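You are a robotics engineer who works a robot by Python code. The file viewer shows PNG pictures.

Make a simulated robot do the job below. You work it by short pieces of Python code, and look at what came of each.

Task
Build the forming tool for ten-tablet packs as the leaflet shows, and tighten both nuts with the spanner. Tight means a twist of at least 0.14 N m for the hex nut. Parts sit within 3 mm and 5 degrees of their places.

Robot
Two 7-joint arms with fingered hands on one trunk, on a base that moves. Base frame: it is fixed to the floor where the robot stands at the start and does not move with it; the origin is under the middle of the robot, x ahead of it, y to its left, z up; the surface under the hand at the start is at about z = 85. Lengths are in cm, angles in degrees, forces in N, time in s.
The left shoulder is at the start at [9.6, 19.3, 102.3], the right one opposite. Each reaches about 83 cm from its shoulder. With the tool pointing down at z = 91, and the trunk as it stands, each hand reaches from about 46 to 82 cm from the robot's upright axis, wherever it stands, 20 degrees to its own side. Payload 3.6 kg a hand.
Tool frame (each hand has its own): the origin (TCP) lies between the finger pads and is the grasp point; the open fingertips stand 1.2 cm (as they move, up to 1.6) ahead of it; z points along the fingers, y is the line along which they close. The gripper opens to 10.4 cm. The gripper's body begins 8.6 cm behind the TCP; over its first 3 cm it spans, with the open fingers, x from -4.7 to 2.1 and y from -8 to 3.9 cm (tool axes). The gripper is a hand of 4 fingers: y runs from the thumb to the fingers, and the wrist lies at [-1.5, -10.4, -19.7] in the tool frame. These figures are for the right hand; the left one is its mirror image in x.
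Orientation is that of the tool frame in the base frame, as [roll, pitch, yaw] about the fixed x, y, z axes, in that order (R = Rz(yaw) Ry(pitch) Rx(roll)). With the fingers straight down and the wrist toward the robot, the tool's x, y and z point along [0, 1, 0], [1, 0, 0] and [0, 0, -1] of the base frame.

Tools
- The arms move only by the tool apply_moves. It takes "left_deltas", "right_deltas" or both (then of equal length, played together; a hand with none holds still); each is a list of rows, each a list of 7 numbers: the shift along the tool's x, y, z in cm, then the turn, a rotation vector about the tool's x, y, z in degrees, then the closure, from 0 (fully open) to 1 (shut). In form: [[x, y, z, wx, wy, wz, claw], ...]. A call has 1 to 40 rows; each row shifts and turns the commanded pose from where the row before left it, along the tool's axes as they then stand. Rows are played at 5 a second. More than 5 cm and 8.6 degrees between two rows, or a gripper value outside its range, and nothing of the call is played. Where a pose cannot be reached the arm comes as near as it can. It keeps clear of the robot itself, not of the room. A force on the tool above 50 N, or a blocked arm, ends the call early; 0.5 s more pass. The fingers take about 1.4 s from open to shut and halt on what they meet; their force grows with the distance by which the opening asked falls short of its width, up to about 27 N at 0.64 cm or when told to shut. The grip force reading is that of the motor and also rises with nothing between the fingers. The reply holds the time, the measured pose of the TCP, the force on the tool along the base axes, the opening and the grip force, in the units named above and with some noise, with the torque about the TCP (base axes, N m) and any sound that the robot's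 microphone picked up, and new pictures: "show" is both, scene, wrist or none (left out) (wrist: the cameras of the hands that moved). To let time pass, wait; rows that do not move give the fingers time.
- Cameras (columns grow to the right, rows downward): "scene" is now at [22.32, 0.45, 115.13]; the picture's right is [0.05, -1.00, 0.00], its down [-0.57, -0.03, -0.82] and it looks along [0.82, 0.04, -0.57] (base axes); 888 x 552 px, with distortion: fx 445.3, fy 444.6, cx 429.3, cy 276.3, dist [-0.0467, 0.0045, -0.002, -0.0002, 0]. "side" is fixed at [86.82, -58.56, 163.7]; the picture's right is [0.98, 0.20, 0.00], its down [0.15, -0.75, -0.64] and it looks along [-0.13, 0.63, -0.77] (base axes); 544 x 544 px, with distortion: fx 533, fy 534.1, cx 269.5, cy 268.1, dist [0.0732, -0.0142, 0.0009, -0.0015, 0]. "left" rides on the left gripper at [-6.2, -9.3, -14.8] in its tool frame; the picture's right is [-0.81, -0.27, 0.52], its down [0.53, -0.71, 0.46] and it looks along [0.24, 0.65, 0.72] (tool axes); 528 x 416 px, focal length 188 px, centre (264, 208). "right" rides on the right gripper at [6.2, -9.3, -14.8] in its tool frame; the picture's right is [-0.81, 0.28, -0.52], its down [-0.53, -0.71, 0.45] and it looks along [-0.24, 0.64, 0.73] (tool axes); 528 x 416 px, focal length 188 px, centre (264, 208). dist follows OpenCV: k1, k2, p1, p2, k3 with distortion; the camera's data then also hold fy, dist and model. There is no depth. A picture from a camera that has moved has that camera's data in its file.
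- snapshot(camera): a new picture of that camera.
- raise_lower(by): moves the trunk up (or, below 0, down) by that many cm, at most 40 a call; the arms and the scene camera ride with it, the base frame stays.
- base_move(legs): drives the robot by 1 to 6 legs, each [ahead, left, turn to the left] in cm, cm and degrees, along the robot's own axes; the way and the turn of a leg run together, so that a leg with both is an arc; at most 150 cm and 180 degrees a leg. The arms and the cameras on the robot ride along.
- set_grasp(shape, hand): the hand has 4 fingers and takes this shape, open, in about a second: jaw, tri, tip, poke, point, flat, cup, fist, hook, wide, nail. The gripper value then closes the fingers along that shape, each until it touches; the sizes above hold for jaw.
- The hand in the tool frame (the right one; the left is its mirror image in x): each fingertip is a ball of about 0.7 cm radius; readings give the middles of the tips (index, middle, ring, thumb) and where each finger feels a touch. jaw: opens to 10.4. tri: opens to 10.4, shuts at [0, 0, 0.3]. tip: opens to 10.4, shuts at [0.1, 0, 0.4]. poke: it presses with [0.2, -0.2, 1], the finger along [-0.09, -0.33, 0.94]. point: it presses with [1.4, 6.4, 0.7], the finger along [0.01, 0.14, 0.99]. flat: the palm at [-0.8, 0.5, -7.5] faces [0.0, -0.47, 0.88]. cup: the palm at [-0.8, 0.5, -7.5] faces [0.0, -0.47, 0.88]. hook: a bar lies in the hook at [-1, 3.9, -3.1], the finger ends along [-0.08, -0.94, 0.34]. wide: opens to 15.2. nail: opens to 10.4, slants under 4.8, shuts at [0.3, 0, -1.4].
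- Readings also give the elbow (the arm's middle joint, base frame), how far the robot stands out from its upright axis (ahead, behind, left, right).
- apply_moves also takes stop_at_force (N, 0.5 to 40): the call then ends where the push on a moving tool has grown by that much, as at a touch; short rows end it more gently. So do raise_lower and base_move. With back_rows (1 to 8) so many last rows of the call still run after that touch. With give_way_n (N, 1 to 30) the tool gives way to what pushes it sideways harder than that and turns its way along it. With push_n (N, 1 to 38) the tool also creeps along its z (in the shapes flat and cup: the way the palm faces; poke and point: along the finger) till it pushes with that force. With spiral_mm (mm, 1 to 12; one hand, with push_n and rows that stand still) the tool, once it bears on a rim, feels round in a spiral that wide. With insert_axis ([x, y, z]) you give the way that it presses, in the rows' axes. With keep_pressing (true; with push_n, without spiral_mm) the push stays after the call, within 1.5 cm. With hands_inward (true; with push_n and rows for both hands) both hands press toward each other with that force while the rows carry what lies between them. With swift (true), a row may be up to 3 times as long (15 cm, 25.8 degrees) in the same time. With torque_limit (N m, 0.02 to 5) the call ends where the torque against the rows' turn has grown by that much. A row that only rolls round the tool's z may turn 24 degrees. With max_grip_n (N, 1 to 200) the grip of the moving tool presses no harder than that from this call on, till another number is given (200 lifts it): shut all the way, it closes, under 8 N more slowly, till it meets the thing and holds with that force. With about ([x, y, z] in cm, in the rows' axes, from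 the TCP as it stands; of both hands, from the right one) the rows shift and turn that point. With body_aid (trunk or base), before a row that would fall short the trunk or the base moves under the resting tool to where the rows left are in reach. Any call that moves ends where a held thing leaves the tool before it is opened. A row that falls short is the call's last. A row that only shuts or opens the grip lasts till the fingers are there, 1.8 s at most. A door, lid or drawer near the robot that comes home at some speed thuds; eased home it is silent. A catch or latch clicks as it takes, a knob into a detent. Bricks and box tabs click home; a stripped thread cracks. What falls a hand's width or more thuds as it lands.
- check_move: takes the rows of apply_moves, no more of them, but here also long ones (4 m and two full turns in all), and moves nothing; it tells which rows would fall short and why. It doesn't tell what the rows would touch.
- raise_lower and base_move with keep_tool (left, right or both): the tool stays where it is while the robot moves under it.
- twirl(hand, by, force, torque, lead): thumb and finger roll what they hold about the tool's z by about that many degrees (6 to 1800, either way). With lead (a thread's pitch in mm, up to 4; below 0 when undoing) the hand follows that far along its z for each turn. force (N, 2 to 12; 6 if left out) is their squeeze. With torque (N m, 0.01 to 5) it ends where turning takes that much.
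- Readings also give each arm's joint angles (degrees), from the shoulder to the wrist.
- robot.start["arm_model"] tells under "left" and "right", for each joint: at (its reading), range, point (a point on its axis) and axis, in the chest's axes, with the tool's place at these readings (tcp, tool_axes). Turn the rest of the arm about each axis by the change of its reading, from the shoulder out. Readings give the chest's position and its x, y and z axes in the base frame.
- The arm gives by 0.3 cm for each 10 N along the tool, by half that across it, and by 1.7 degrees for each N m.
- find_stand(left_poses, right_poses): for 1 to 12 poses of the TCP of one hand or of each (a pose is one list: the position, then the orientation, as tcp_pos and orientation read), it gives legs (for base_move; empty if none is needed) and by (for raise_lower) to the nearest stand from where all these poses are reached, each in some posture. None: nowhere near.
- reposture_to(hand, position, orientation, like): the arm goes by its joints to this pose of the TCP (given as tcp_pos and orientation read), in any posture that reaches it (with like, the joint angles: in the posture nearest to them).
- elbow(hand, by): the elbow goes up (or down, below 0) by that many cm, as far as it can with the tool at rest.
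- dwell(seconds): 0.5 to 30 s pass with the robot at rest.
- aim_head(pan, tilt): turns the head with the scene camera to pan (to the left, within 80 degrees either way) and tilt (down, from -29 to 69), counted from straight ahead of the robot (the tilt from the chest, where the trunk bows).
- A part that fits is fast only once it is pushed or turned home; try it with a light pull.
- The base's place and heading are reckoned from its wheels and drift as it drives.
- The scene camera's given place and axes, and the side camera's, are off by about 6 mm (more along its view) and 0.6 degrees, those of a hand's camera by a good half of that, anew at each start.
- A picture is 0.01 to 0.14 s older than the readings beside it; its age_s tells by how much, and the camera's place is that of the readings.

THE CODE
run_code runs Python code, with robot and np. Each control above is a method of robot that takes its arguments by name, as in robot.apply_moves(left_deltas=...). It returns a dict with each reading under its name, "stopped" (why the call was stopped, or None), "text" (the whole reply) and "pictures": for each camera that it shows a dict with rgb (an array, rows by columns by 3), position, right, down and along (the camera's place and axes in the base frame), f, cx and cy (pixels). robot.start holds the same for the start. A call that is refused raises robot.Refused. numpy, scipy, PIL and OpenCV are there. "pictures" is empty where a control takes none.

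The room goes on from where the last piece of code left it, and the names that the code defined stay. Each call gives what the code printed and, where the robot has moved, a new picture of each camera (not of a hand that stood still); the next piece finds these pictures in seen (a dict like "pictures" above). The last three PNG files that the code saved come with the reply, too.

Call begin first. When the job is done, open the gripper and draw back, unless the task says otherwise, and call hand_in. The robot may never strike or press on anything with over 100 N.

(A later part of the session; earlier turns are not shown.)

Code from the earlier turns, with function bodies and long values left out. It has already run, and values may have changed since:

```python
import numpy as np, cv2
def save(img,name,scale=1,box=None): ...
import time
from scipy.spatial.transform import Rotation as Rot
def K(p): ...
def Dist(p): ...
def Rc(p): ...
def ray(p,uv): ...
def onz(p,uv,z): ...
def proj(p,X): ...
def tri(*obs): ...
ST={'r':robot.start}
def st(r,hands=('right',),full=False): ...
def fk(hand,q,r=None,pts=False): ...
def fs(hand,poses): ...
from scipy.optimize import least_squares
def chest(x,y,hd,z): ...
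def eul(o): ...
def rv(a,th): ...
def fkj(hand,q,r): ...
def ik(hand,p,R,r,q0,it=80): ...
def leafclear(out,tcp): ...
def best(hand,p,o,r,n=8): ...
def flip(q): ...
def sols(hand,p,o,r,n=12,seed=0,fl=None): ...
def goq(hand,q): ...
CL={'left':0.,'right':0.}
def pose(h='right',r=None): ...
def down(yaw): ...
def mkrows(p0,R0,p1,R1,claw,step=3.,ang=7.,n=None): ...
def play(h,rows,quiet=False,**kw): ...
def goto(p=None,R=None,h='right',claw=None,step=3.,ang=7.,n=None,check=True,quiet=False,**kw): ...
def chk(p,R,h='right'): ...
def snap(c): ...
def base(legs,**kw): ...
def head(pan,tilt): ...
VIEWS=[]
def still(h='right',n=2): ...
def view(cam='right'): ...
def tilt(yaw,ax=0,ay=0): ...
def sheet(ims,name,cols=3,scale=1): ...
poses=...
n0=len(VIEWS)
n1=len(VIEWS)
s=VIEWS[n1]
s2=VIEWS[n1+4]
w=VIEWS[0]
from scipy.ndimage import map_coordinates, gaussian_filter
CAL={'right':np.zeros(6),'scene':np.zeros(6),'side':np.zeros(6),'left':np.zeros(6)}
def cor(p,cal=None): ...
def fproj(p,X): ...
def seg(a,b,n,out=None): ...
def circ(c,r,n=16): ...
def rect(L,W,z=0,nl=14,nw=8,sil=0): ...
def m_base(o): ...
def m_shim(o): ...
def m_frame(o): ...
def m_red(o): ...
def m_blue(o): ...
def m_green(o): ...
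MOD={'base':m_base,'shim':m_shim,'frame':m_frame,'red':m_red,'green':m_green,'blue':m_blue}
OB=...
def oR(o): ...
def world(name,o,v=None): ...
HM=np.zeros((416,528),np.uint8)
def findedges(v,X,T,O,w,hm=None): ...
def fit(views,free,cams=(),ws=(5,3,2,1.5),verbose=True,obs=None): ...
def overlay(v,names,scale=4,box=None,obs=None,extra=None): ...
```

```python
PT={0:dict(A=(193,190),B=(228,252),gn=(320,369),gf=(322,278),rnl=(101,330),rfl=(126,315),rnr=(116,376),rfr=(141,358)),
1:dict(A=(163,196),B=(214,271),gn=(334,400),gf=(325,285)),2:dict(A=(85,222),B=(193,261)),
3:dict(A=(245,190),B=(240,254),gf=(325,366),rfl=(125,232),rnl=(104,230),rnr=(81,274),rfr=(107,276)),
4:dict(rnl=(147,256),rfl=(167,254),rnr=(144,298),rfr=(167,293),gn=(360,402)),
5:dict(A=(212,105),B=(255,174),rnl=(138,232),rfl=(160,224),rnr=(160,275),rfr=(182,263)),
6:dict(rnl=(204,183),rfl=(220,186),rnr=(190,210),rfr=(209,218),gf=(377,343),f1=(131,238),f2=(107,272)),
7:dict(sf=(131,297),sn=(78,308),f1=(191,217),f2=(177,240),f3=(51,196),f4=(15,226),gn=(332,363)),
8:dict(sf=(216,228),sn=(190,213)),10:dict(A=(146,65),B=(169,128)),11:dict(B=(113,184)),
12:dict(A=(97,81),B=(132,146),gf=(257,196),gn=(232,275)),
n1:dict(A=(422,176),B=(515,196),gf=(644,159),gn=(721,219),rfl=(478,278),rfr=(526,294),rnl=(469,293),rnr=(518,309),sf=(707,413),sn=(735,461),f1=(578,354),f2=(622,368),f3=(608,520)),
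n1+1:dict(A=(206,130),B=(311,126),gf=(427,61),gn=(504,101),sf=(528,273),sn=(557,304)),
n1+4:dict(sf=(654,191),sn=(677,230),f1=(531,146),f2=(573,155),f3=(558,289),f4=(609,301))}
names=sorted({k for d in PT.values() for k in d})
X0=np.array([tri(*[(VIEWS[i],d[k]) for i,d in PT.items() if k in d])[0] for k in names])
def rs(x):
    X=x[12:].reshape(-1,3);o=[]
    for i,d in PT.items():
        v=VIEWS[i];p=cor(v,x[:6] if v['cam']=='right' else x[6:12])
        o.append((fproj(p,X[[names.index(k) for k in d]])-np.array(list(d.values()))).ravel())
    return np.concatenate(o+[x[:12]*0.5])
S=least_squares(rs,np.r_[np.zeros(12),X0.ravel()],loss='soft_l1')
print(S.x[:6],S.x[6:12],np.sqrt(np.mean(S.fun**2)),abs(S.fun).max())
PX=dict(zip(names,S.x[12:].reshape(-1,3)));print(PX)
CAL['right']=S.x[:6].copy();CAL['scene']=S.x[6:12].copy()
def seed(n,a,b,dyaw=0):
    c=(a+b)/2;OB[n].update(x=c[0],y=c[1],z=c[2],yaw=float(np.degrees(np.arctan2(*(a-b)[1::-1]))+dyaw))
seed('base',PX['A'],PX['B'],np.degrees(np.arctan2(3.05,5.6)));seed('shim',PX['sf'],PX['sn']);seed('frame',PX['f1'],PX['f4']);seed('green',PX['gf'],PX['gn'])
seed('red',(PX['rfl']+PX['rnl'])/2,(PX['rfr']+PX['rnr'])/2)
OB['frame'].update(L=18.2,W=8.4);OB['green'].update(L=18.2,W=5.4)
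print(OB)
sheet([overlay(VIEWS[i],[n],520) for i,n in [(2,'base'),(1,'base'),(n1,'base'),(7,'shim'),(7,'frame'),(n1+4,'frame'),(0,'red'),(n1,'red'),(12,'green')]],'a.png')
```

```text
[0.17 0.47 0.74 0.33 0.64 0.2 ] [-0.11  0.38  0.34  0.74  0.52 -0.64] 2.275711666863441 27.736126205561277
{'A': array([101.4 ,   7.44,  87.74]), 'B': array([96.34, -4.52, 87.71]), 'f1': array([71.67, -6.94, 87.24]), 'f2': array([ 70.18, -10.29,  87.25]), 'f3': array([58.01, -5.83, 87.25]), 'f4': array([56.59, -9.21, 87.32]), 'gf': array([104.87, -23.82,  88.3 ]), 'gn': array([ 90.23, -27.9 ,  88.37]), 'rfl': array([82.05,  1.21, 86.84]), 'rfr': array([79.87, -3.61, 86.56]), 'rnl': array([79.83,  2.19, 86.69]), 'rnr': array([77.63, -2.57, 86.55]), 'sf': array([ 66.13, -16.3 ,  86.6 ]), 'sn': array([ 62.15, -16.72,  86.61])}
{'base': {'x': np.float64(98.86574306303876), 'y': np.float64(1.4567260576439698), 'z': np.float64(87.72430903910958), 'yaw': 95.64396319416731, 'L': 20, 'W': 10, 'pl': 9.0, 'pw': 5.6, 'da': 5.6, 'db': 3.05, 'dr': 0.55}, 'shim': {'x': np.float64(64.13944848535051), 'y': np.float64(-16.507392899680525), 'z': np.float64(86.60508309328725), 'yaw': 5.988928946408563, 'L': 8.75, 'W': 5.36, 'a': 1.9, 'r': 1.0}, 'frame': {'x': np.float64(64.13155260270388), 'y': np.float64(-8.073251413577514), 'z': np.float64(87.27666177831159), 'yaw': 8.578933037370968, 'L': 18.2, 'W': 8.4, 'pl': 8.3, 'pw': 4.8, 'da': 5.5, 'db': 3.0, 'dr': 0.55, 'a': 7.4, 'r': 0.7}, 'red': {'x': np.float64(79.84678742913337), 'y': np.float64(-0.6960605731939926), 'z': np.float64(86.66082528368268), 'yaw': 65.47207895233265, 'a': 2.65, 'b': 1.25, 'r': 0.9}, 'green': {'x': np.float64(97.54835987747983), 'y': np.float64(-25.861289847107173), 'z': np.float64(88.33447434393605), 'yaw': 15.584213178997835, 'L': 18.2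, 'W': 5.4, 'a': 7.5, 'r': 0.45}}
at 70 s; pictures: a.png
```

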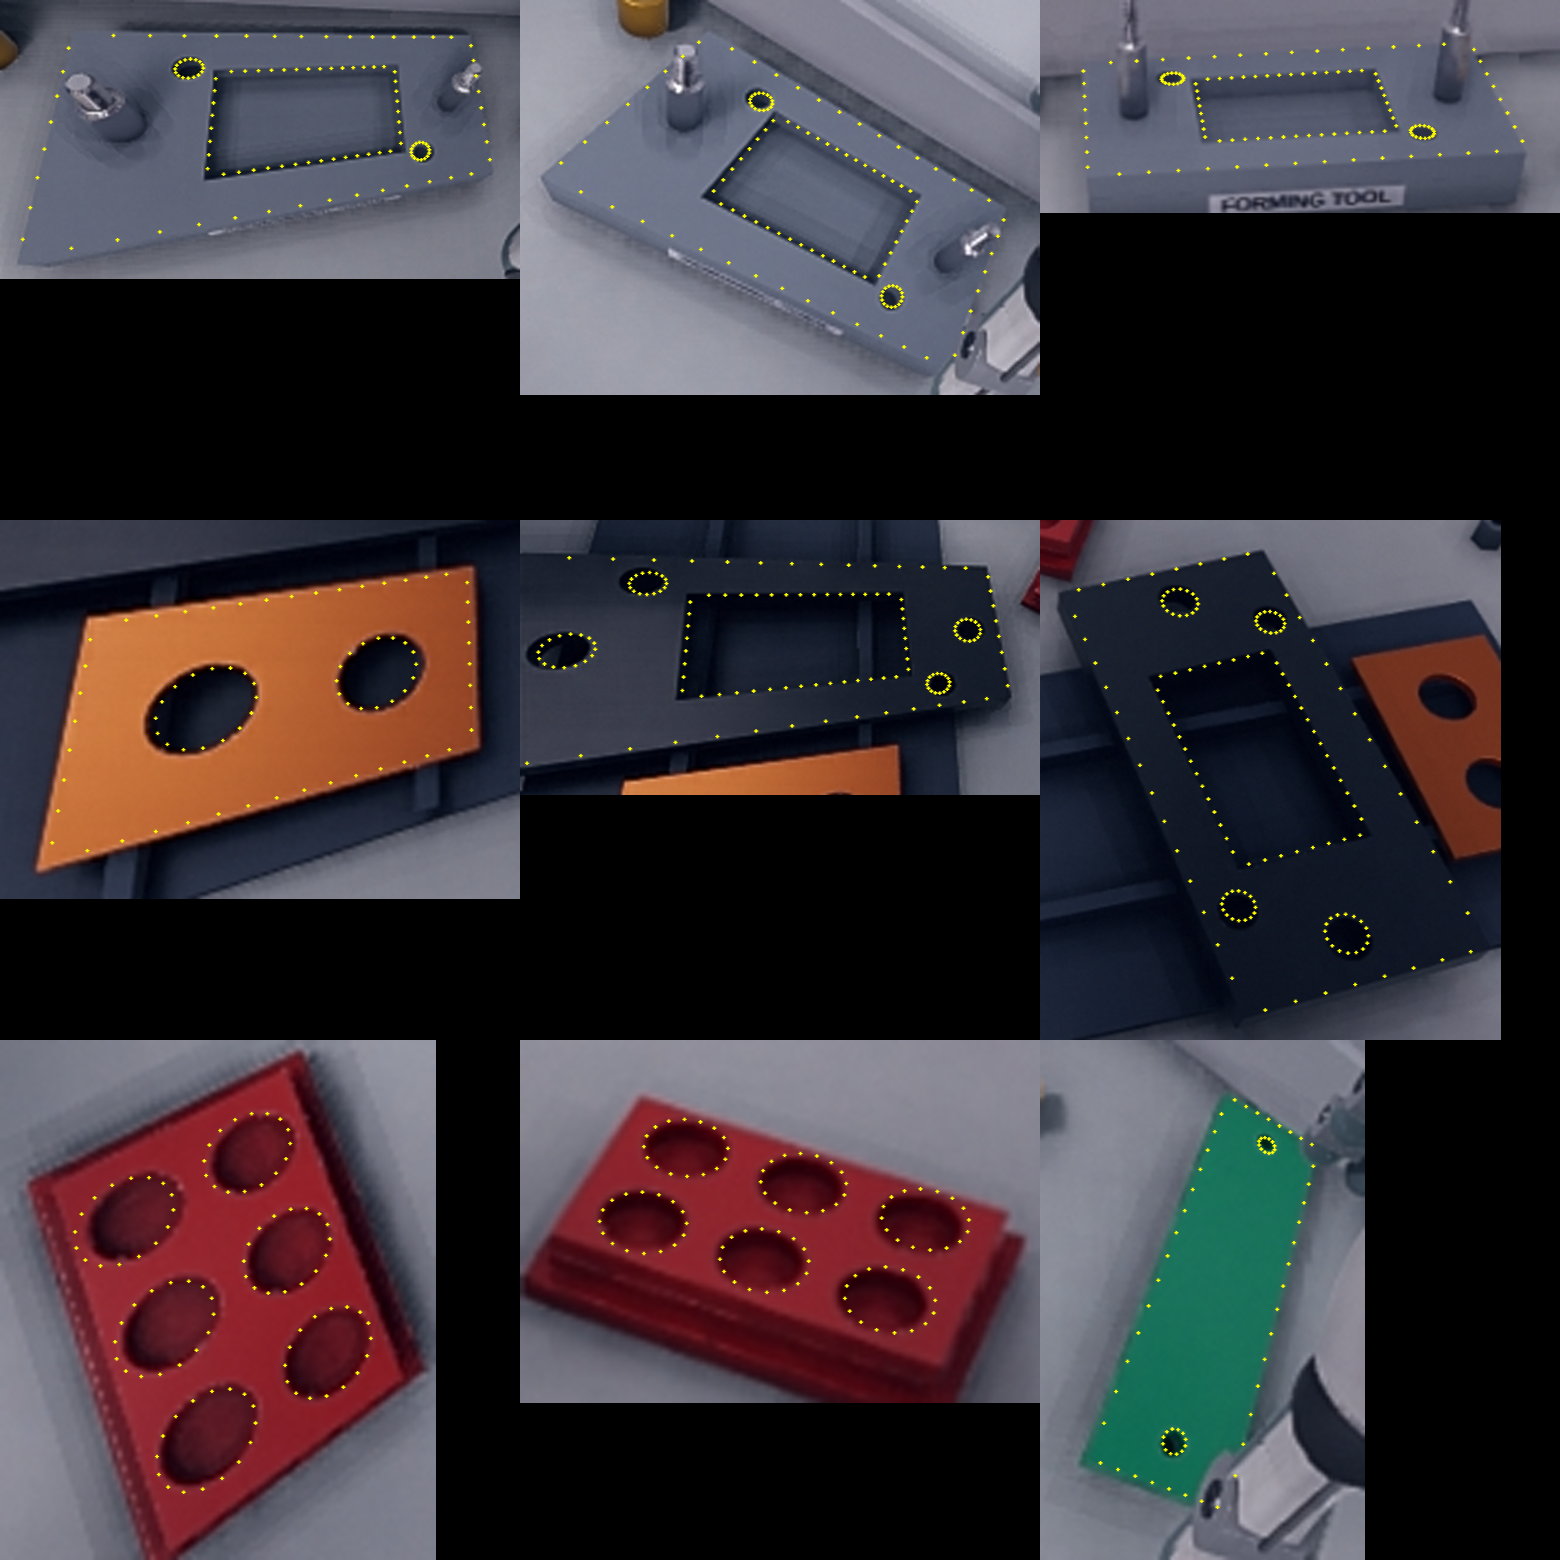

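```python
for o in OB.values():
    for k in o: o[k]=float(o[k])
OB['shim'].update(L=9.0,W=5.6,a=2.0,r=1.1);OB['base'].update(pl=9.3,pw=5.9,dr=.6);OB['frame'].update(L=18.4,W=8.8,pl=8.4,pw=5,dr=.65,r=.8,a=7.6)
t0=time.time()
fit(VIEWS,{n:list(OB[n].keys()) for n in OB},cams=('right','scene'),ws=(3,2,1.5))
print(time.time()-t0)
sheet([overlay(VIEWS[i],[n],520) for i,n in [(2,'base'),(1,'base'),(n1,'base'),(7,'shim'),(7,'frame'),(n1+4,'frame'),(0,'red'),(8,'shim'),(12,'green')]],'a.png')
```

```text
views n/mad [(237, 0.14), (167, 0.42), (131, 0.27), (212, 0.39), (206, 0.65), (263, 0.21), (216, 0.22), (345, 0.13), (200, 0.22), (297, 0.17), (231, 0.29), (171, 0.25), (137, 0.12), (408, 0.1), (408, 0.1), (234, 0.1), (332, 0.08), (278, 0.1)]
base {'x': 98.87, 'y': 1.45, 'z': 87.74, 'yaw': 95.47, 'L': 19.97, 'W': 10.46, 'pl': 9.27, 'pw': 5.88, 'da': 5.69, 'db': 3.1, 'dr': 0.59}
shim {'x': 64.17, 'y': -16.48, 'z': 86.59, 'yaw': 5.58, 'L': 9.13, 'W': 5.74, 'a': 2.0, 'r': 1.08}
frame {'x': 64.12, 'y': -8.02, 'z': 87.21, 'yaw': 8.56, 'L': 18.36, 'W': 8.79, 'pl': 8.55, 'pw': 4.95, 'da': 5.7, 'db': 3.1, 'dr': 0.64, 'a': 7.6, 'r': 0.73}
red {'x': 79.94, 'y': -0.67, 'z': 86.52, 'yaw': 63.83, 'a': 2.6, 'b': 1.2, 'r': 0.87}
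green {'x': 97.51, 'y': -25.8, 'z': 88.44, 'yaw': 15.51, 'L': 18.31, 'W': 5.39, 'a': 7.61, 'r': 0.43}
right [0.01 0.55 0.7  0.18 0.31 0.11]
scene [-0.3   0.55  0.42  0.56  0.25 -0.54]
26.800822734832764
at 70 s; pictures: a.png
```

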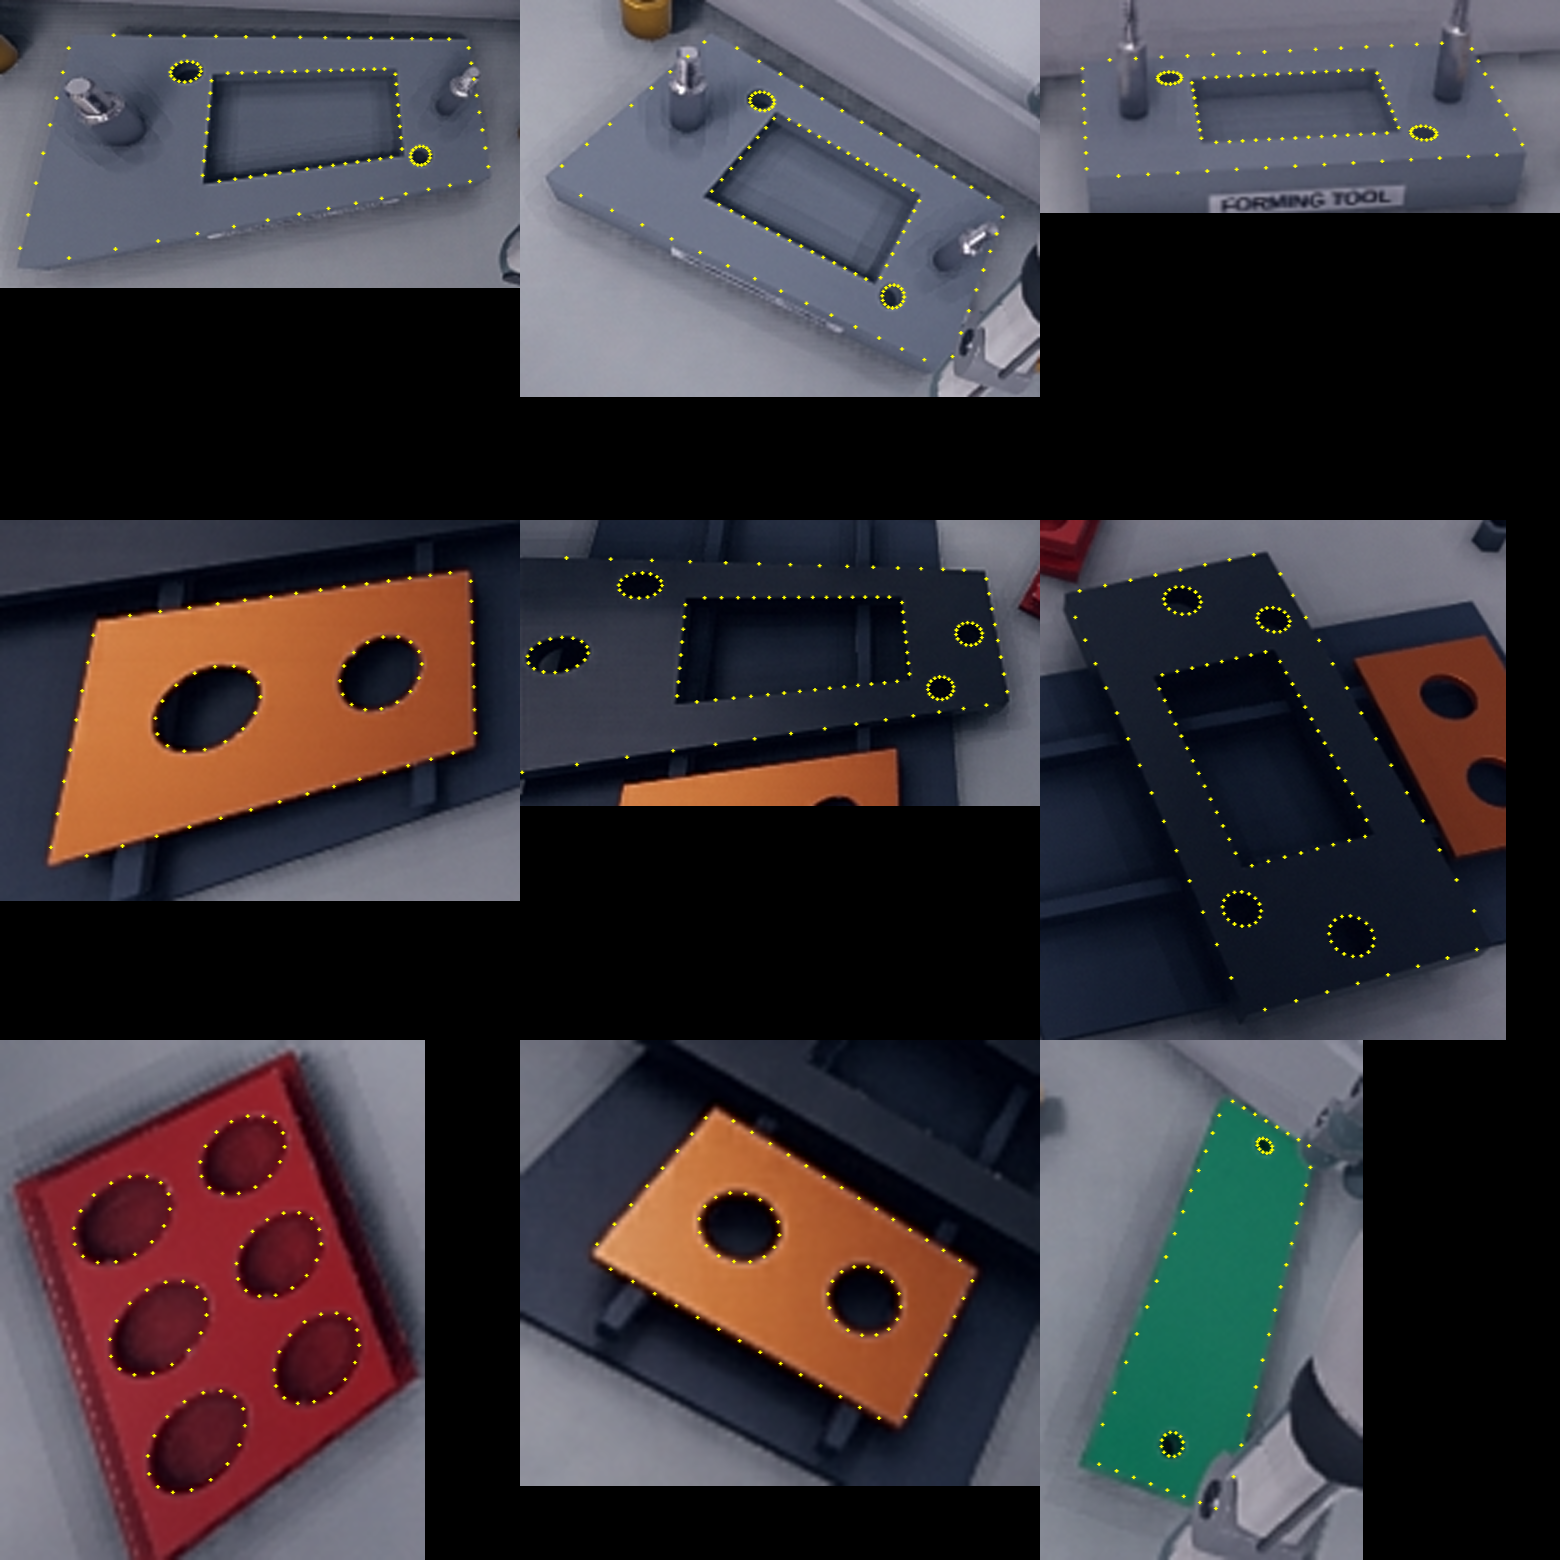

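```python
def view(cam='right'):
    r=robot.snapshot(camera=cam);p=dict(r['pictures'][cam]);p['cam']=cam
    rr=r if 'right_tcp_pos' in r else ST['r']
    p['tool']={h:pose(h,rr) for h in ('left','right')};p['r']={k:v for k,v in rr.items() if k!='pictures'};return p
print([k for k in robot.snapshot(camera='right')])
goto([76,-14,103],185)
head(-35,25)
def claw(c,h='right',n=1,**kw): return play(h,[[0,0,0,0,0,0,c]]*n,**kw)
def shape(s,h='right'):
    r=robot.set_grasp(shape=s,hand=h);ST['r']=r;CL[h]=0.;return r
ims=[]
for sh in ('tip','nail'):
    shape(sh)
    for c in (0,.5,.65,.75,.82,.9,1):
        r=claw(c,quiet=True,n=2,max_grip_n=5);print(sh,c,r['right_opening'],r['right_grip_force'],r['right_fingertips'])
        if c in (.5,.75,.9):
            v=view('scene');u=proj(v,r['right_tcp_pos']).astype(int);ims.append(cv2.resize(v['rgb'][max(0,u[1]-170):u[1]+50,u[0]-110:u[0]+110],None,fx=2.4,fy=2.4,interpolation=cv2.INTER_CUBIC))
sheet(ims,'a.png')
```

```text
['stopped', 'text', 'taken', 'pictures']
right t 72.3 pos [75.99, -14.15, 103.19] ori [-179.9, 0.0, -175.3] F [0.5, 0.2, -0.2] T [-0.02, -0.02, -0.01] open 10.37 grip 0.0
tip 0 10.39 0.0 [[0.09, 5.84, 0.27], [-0.94, -0.36, -4.71], [-2.48, -0.72, -5.48], [-0.02, -6.01, 0.3]]
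tip 0.5 5.16 0.0 [[-0.01, 3.23, 0.46], [-0.94, -0.36, -4.71], [-2.48, -0.72, -5.48], [0.06, -3.46, 0.26]]
tip 0.65 3.62 0.0 [[-0.01, 2.56, 0.38], [-0.94, -0.36, -4.71], [-2.48, -0.72, -5.48], [-0.04, -2.72, 0.33]]
tip 0.75 2.28 0.1 [[0.0, 1.9, 0.48], [-0.94, -0.36, -4.71], [-2.46, -0.66, -5.64], [0.04, -1.99, 0.32]]
tip 0.82 1.76 0.0 [[0.07, 1.31, 0.27], [-0.83, -0.39, -4.88], [-2.56, -0.71, -5.75], [0.12, -1.43, 0.16]]
tip 0.9 1.16 0.0 [[0.13, 1.24, 0.38], [-0.95, -0.35, -4.7], [-2.47, -0.73, -5.66], [0.02, -1.31, 0.32]]
tip 1 0.02 5.3 [[0.23, 0.37, 0.43], [-0.92, -0.34, -4.94], [-2.51, -0.64, -5.84], [0.06, -0.59, 0.29]]
nail 0 9.09 0.0 [[0.07, 5.82, 0.2], [-0.98, -0.4, -4.74], [-2.56, -0.68, -5.48], [-0.04, -5.88, 0.15]]
nail 0.5 5.39 0.6 [[0.16, 2.98, -0.99], [-0.87, -0.39, -5.08], [-2.5, -0.7, -5.87], [-0.04, -2.98, -0.95]]
nail 0.65 3.59 0.1 [[0.22, 2.54, -1.43], [-0.86, -0.33, -4.69], [-2.45, -0.72, -5.53], [0.11, -2.64, -1.5]]
nail 0.75 2.66 0.0 [[0.22, 2.04, -1.36], [-0.86, -0.33, -4.69], [-2.52, -0.73, -5.58], [0.21, -2.12, -1.49]]
nail 0.82 1.98 0.0 [[0.31, 1.63, -1.48], [-0.86, -0.33, -4.69], [-2.53, -0.7, -5.49], [0.23, -1.75, -1.5]]
nail 0.9 1.08 0.2 [[0.35, 1.21, -1.34], [-0.86, -0.33, -4.69], [-2.53, -0.7, -5.49], [0.28, -1.27, -1.55]]
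nail 1 0.0 4.9 [[0.43, 0.38, -1.37], [-0.77, -0.34, -4.86], [-2.44, -0.74, -5.64], [0.29, -0.67, -1.48]]
at 94 s; pictures: scene, right, side, a.png
```

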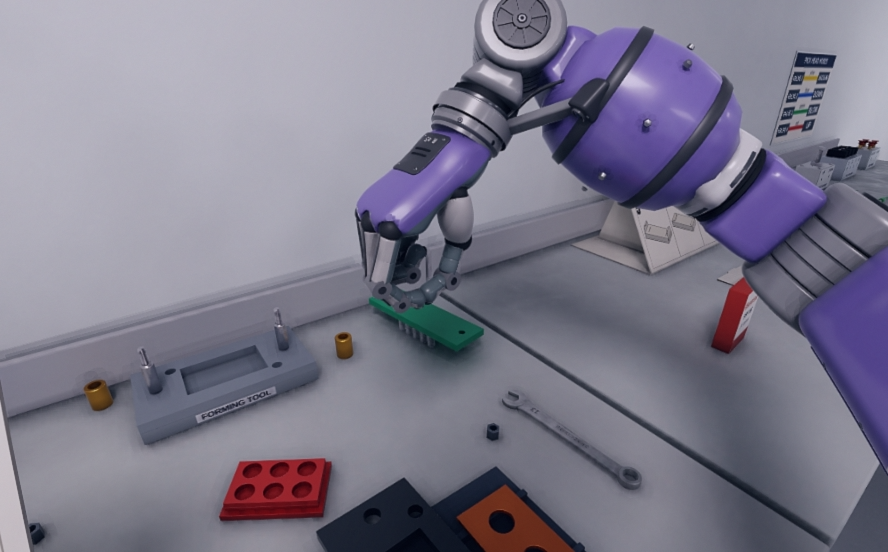

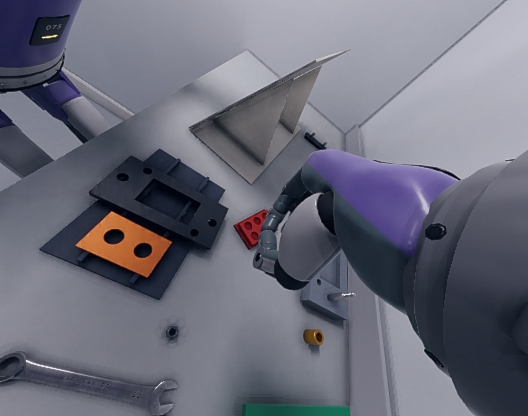

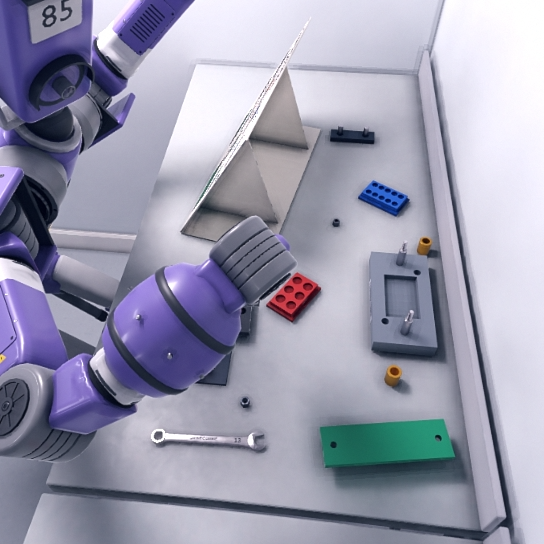

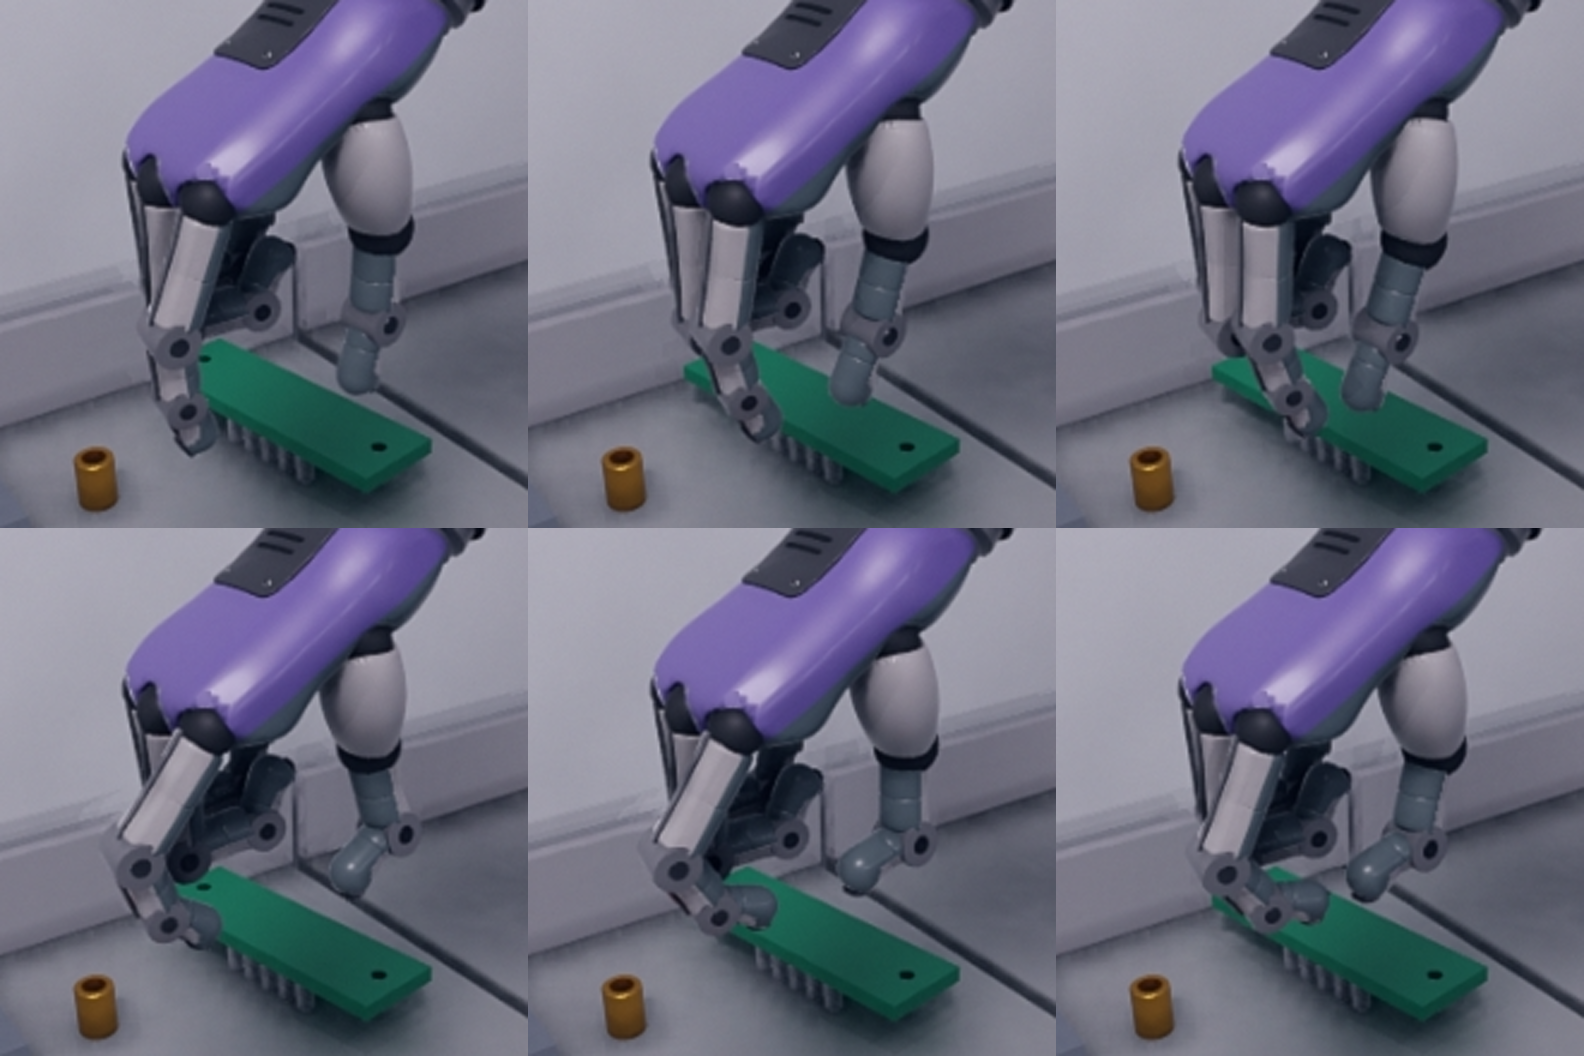

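```python
shape('tip');claw(.75,n=2)
goto([84,-13,90],110)
goto([84,-13,87.5],110)
head(-20,45)
r=goto([84,-13,85.3],110,step=.15,stop_at_force=2)
print(r['text'])
r=still(n=3);st(r);print(r['right_fingertips'])
v1=view('scene');v2=view('right')
def tips(h='right',r=None):
    r=r or ST['r'];p,R=pose(h,r);return np.array(r[h+'_fingertips'])@R.T+p
T=tips();print(T)
goto([84,-13,90],110)
sheet([overlay(v,[],700,extra=np.vstack([T[[0,3]],T[[0,3]]-[0,0,.7]]),box=tuple((np.r_[fproj(cor(v),T[[0,3]]).mean(0)-50,fproj(cor(v),T[[0,3]]).mean(0)+50]).astype(int))) for v in (v1,v2)],'a.png',2)
```

```text
right t 96.8 pos [76.01, -14.18, 103.19] ori [-179.9, -0.1, -175.4] F [0.9, 0.0, 0.6] T [-0.02, -0.02, -0.03] open 2.29 grip 0.1
right t 99.5 pos [83.95, -13.09, 89.92] ori [-179.7, 0.2, 110.3] F [-0.1, -0.3, 0.4] T [0.03, 0.0, 0.02] open 2.39 grip 0.0
right t 100.2 pos [84.08, -12.82, 87.51] ori [180.0, -0.3, 110.1] F [-0.5, 0.2, 0.7] T [0.03, 0.01, 0.02] open 2.39 grip 0.1
STOPPED: stopped in row 10 (right hand): the force on the tool changed by as much as was asked; the commanded pose now lies on the row's line, as far along as the tool got
right t 104.0 pos [84.18, -13.0, 86.39] ori [180.0, -0.3, 110.1] F [1.0, -0.3, -0.1] T [0.01, 0.0, 0.01] open 2.63 grip 0.0
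time: 104.0
left_tcp_pos: [66.46, 23.14, 167.8]
left_orientation: [80.8, 31.9, 11.3]
left_force: [-0.5, -0.3, -0.5]
left_ft_torque: [0.02, 0.02, 0.02]
left_opening: 10.38
left_grip_force: 0.1
left_shape: jaw
left_fingertips: [[-0.56, 5.79, 0.38], [1.16, 5.86, 0.44], [2.82, 5.96, 0.01], [-0.04, -5.93, 0.16]]
left_joint angles: [160.5, 14.8, 0.2, 54.5, 69.7, -60.4, 37.9]
left_elbow: [55.72, 33.95, 127.2]
right_tcp_pos: [84.18, -13.0, 86.39]
right_orientation: [180.0, -0.3, 110.1]
right_force: [1.0, -0.3, -0.1]
right_ft_torque: [0.01, 0.0, 0.01]
right_opening: 2.63
right_grip_force: 0.0
right_shape: tip
right_fingertips: [[-0.05, 2.09, 0.36], [-0.93, -0.4, -4.73], [-2.52, -0.72, -5.49], [0.04, -2.06, 0.34]]
right_joint angles: [108.6, 65.0, -73.0, 115.2, 63.3, -64.9, 38.5]
right_elbow: [55.74, -39.8, 103.41]
right joints allow a turn about the tool's z of: [140.0, -190.0]
trunk travel left (down, up): [-29.9, 23.7]
robot x, y, heading: [27.17, 3.89, 5.8]
stands out: [59.4, 28.4, 39.6, 53.4]
chest position: [34.28, 4.78, 108.17]
chest axes: [[0.8223, 0.0813, -0.5633], [-0.0984, 0.9951, 0.0], [0.5605, 0.0554, 0.8263]]
head pan, tilt: [-20.0, 45.0]
stopped in row 10 (right hand): the force on the tool changed by as much as was asked; the commanded pose now lies on the row's line, as far along as the tool got
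right t 104.7 pos [84.18, -12.99, 86.39] ori [180.0, -0.3, 110.1] F [-0.1, -0.5, -0.1] T [0.01, 0.02, -0.01] open 2.71 grip 0.0
[[0.02, 2.04, 0.27], [-0.93, -0.4, -4.73], [-2.52, -0.72, -5.49], [0.04, -2.06, 0.34]]
[[ 86.09 -12.27  86.12]
 [ 84.13 -14.02  91.12]
 [ 84.38 -15.63  91.87]
 [ 82.23 -13.66  86.05]]
right t 105.6 pos [83.84, -12.82, 89.97] ori [179.8, 0.5, 109.6] F [-1.9, -0.9, 0.3] T [0.01, 0.0, 0.01] open 2.71 grip 0.1
at 106 s; pictures: scene, right, side, a.png
```

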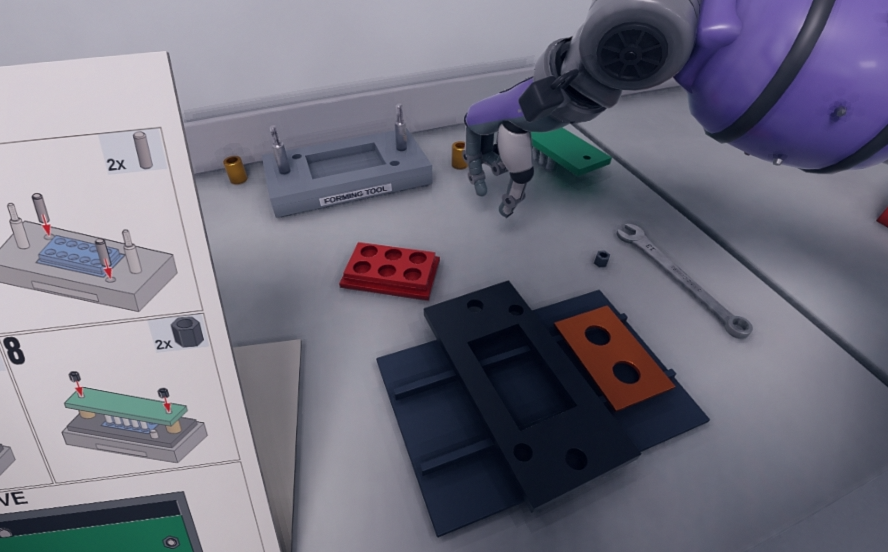

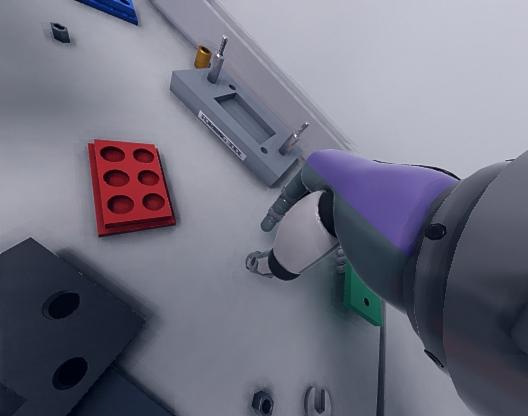

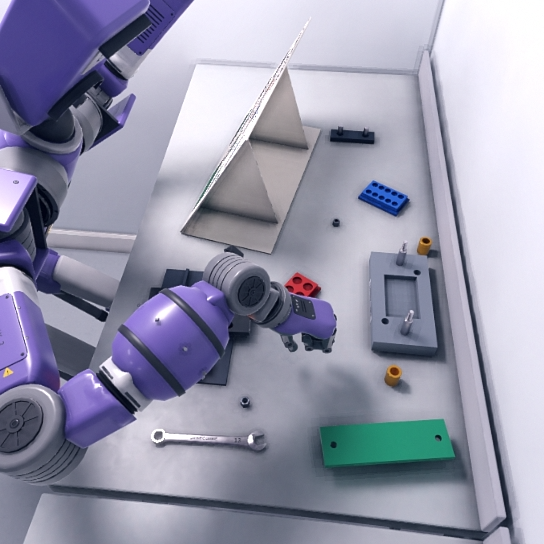

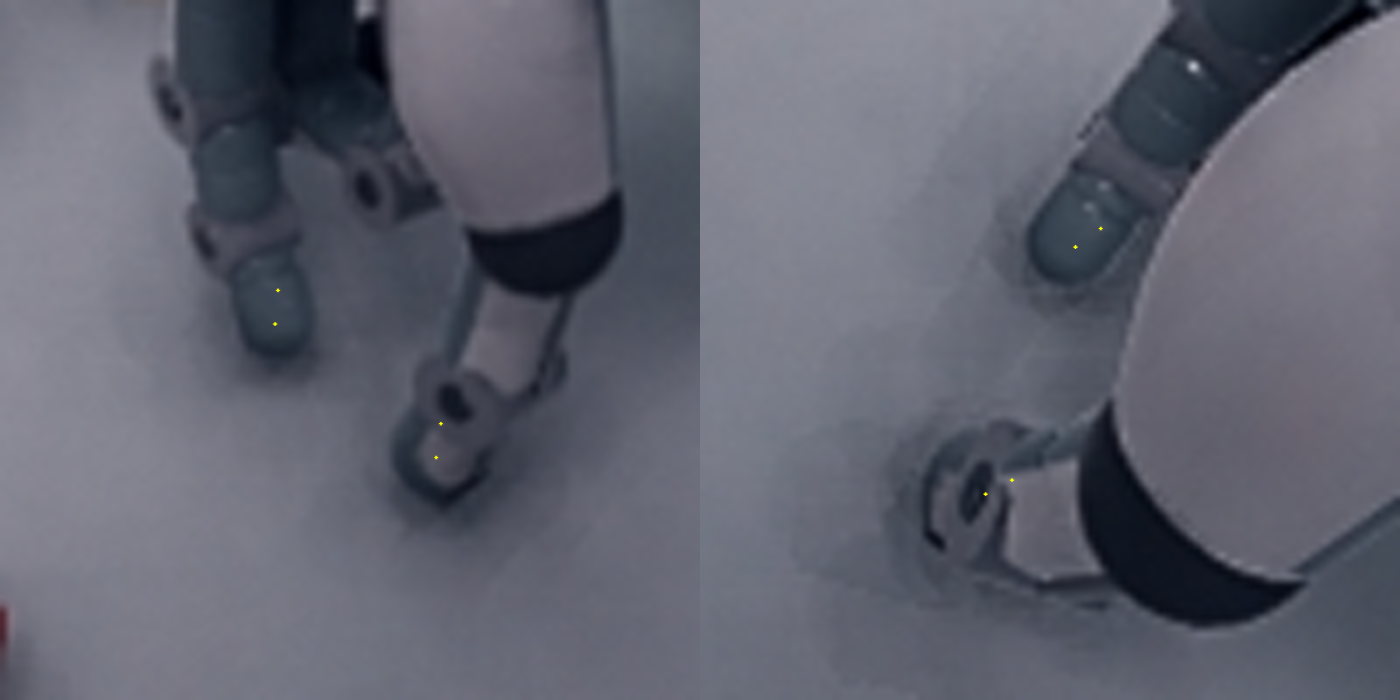

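```python
def m_basebot(o):
    l,w=o['L']/2,o['W']/2
    return [seg((-l,w,-o['H']),(l,w,-o['H']),20,(0,-1,0)),seg((-l,-w,-o['H']),(-l,w,-o['H']),10,(1,0,0))]
MOD['bb']=m_basebot
OB['bb']=dict(OB['base'],H=2.8)
fit([VIEWS[i] for i in (5,9,10,11,12,n1,n1+1,n1+2,n1+3)],{'bb':['H']},ws=(3,2))
def bp(u,v,z=0):
    o=OB['base'];return oR(o)@np.array([u,v,z])+[o['x'],o['y'],o['z']]
def ring(c,r,n=12): return circ(c,r,n)[0]
ex=np.vstack([ring(bp(s*7.6,0,z),r) for s in (1,-1) for z,r in ((0,.6),(3.8,.6),(6.4,.4))]+[bp(u,-2.94,-1.0) for u in np.linspace(-4.6,4.6,8)])
sheet([overlay(VIEWS[i],['bb'],800,extra=ex) for i in (n1,n1+1,5,10)],'a.png',2)
```

```text
views n/mad [(20, 0.25), (22, 0.85), (17, 0.62), (10, 0.6), (23, 0.6), (7, 0.08), (17, 0.27), (8, 0.15), (10, 0.16)]
bb {'x': 98.87, 'y': 1.45, 'z': 87.74, 'yaw': 95.47, 'L': 19.97, 'W': 10.46, 'pl': 9.27, 'pw': 5.88, 'da': 5.69, 'db': 3.1, 'dr': 0.59, 'H': 2.57}
at 106 s; pictures: a.png
```

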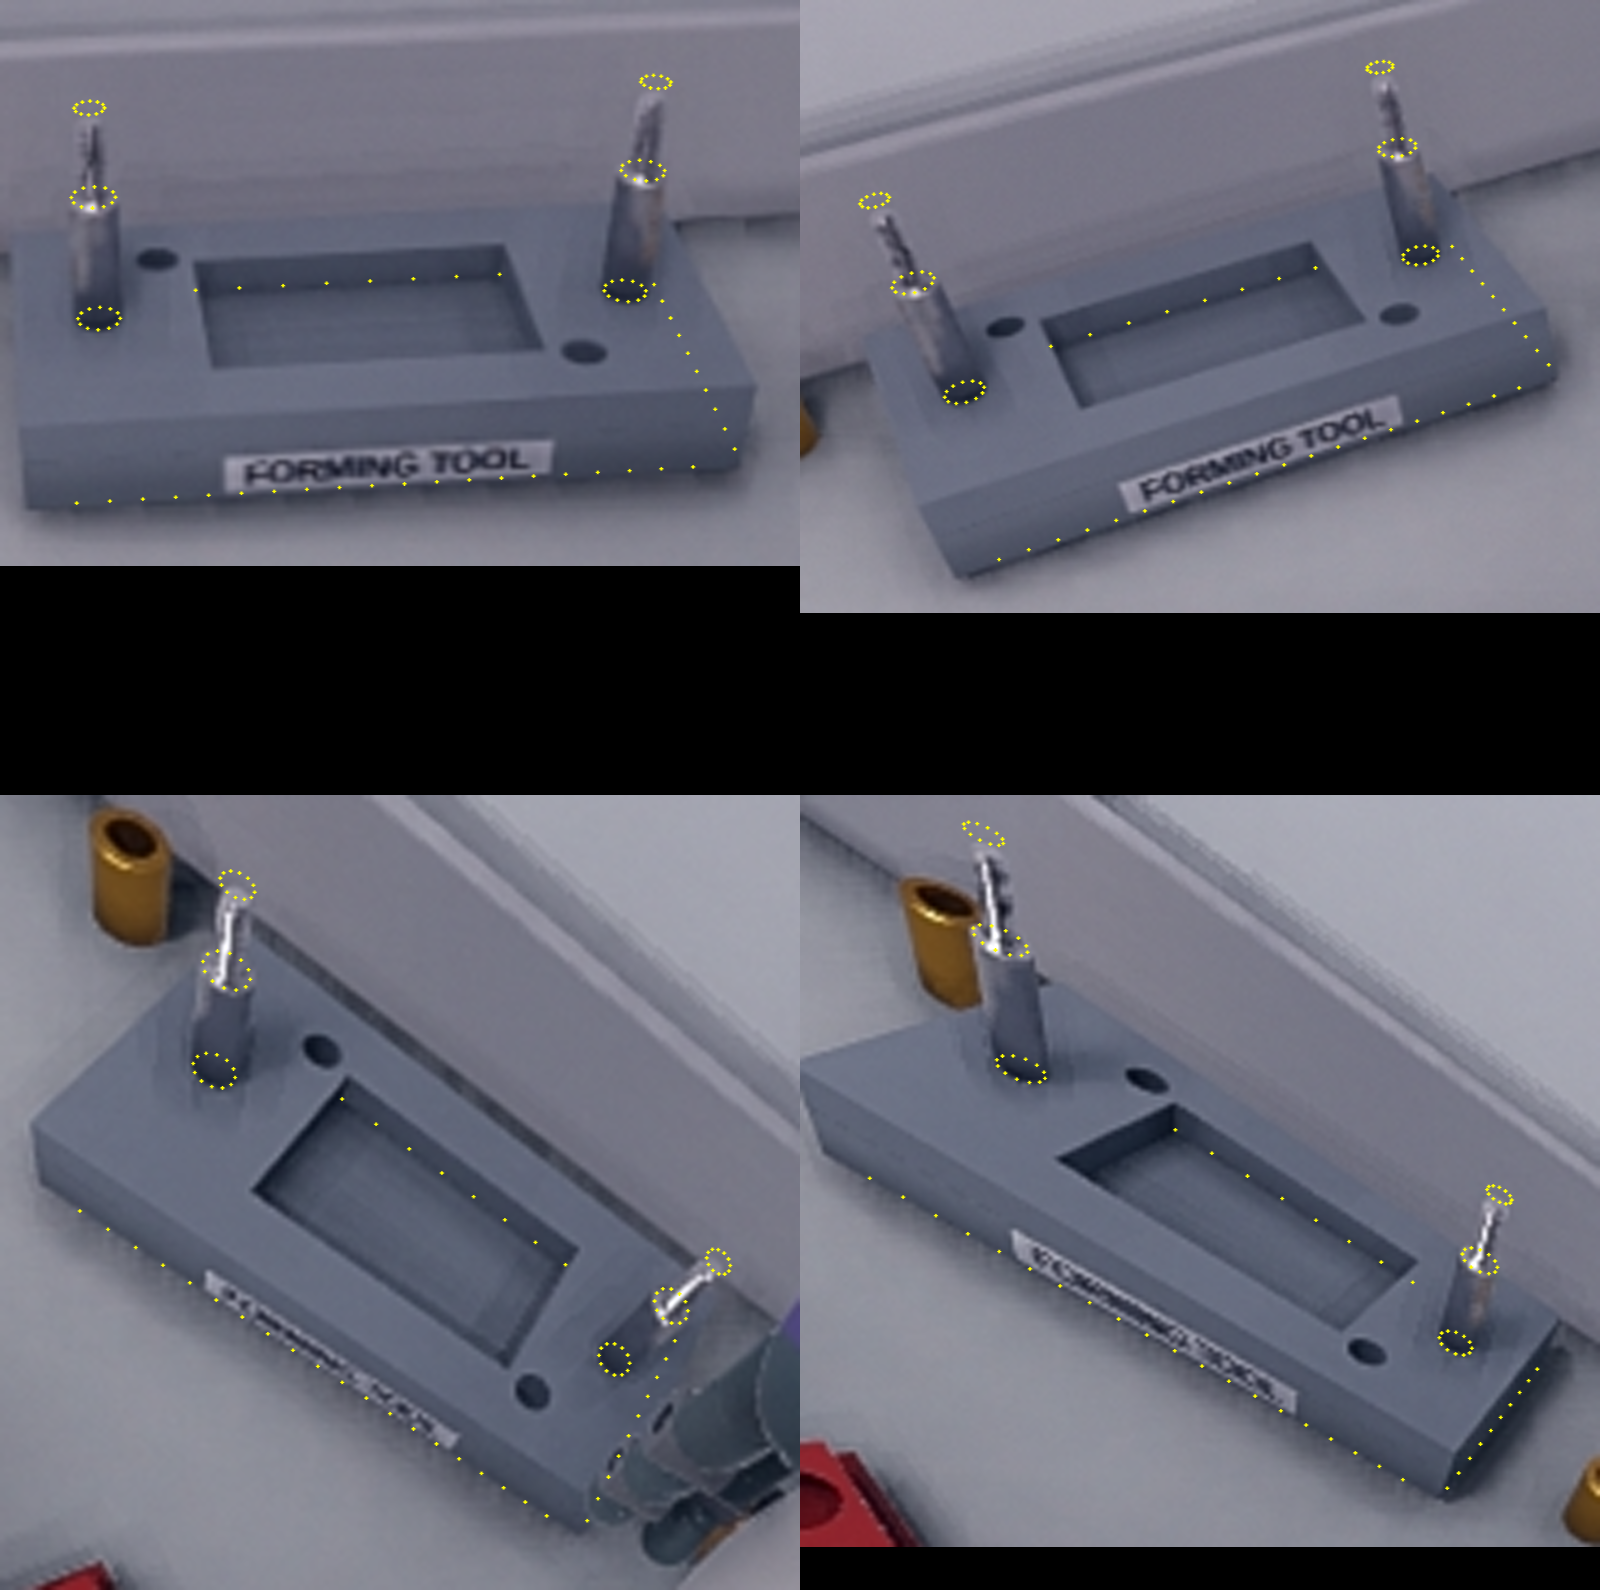

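```python
OB.pop('bb',None)
def shiftall(d,piv=np.array([85.,0.])):
    c,s=np.cos(np.radians(d[2])),np.sin(np.radians(d[2]));R2=np.array([[c,-s],[s,c]])
    for o in OB.values():
        if o.get('held'): continue
        xy=R2@(np.array([o['x'],o['y']])-piv)+piv+d[:2];o['x'],o['y']=float(xy[0]),float(xy[1]);o['yaw']+=float(d[2])
        if len(d)>3:o['z']+=float(d[3])
def register(views,names,ws=(8,5,3,2,1.5),dz=False,apply=True):
    import copy
    tot=np.zeros(4 if dz else 3);bak=copy.deepcopy(OB)
    for w in ws:
        M=[[(n,)+findedges(v,*world(n,OB[n]),w) for n in names if n not in v.get('skip',())] for v in views]
        W={n:world(n,OB[n])[0] for n in names};piv=np.array([85,0,0.])
        def res(d):
            R=eul([0,0,d[2]]);t=np.array([d[0],d[1],d[3] if dz else 0])
            return np.concatenate([np.sum((fproj(cor(v),(W[n][i]-piv)@R.T+piv+t)-e)*nn,1) for v,m in zip(views,M) for n,i,e,nn in m if len(i)])
        S=least_squares(res,np.zeros(len(tot)),loss='cauchy',f_scale=max(.35,w/5));shiftall(S.x);tot+=S.x
    print('drift',tot,'n',len(S.fun),'mad',round(float(np.median(abs(S.fun))),2))
    if not apply:
        for n in OB: OB[n].update(bak[n])
    return tot
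def fine(p,R=None,h='right',tol=.04,it=5,verbose=True,**kw):
    p=np.array(p,float)
    if R is None: R=pose(h)[1]
    elif np.ndim(R)==0: R=down(R)
    for i in range(it):
        p0,R0=pose(h);e=np.linalg.norm(p-p0);a=np.degrees(Rot.from_matrix(R0.T@R).magnitude())
        if e<tol and a<.25: break
        r=play(h,mkrows(p0,R0,p,R,CL[h],2.5,7)+[[0,0,0,0,0,0,CL[h]]]*2,quiet=True,**kw)
        if r['stopped']: break
    if verbose: st(ST['r'],(h,))
    return ST['r']
goto([80,-15,98],96)
base([[-16,-2,0]])
head(-14,48);robot.dwell(seconds=1);v=view('scene');still();w=view('right')
register([v],['base','red','frame','shim','green'],apply=False)
register([w],['base','red','frame','shim','green'],apply=False)
register([v,w],['base','red','frame','shim','green'])
sheet([overlay(v,['shim','frame'],600),overlay(w,['shim','frame','red'],600)],'a.png',2)
```

```text
right t 106.8 pos [79.98, -15.14, 97.99] ori [180.0, -0.1, 96.3] F [0.2, 0.7, -0.6] T [0.02, -0.02, -0.01] open 2.71 grip 0.0
base [11.55, 0.37, 5.7] None 108.8 [18.55, 1.18, 108.09] [64.23, -18.91, 97.89]
drift [-0.09 -0.15 -0.06] n 410 mad 0.15
drift [ 0.04 -0.1  -0.03] n 377 mad 0.15
drift [-0.03 -0.14 -0.06] n 782 mad 0.22
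at 111 s; pictures: scene, right, left, side, a.png
```

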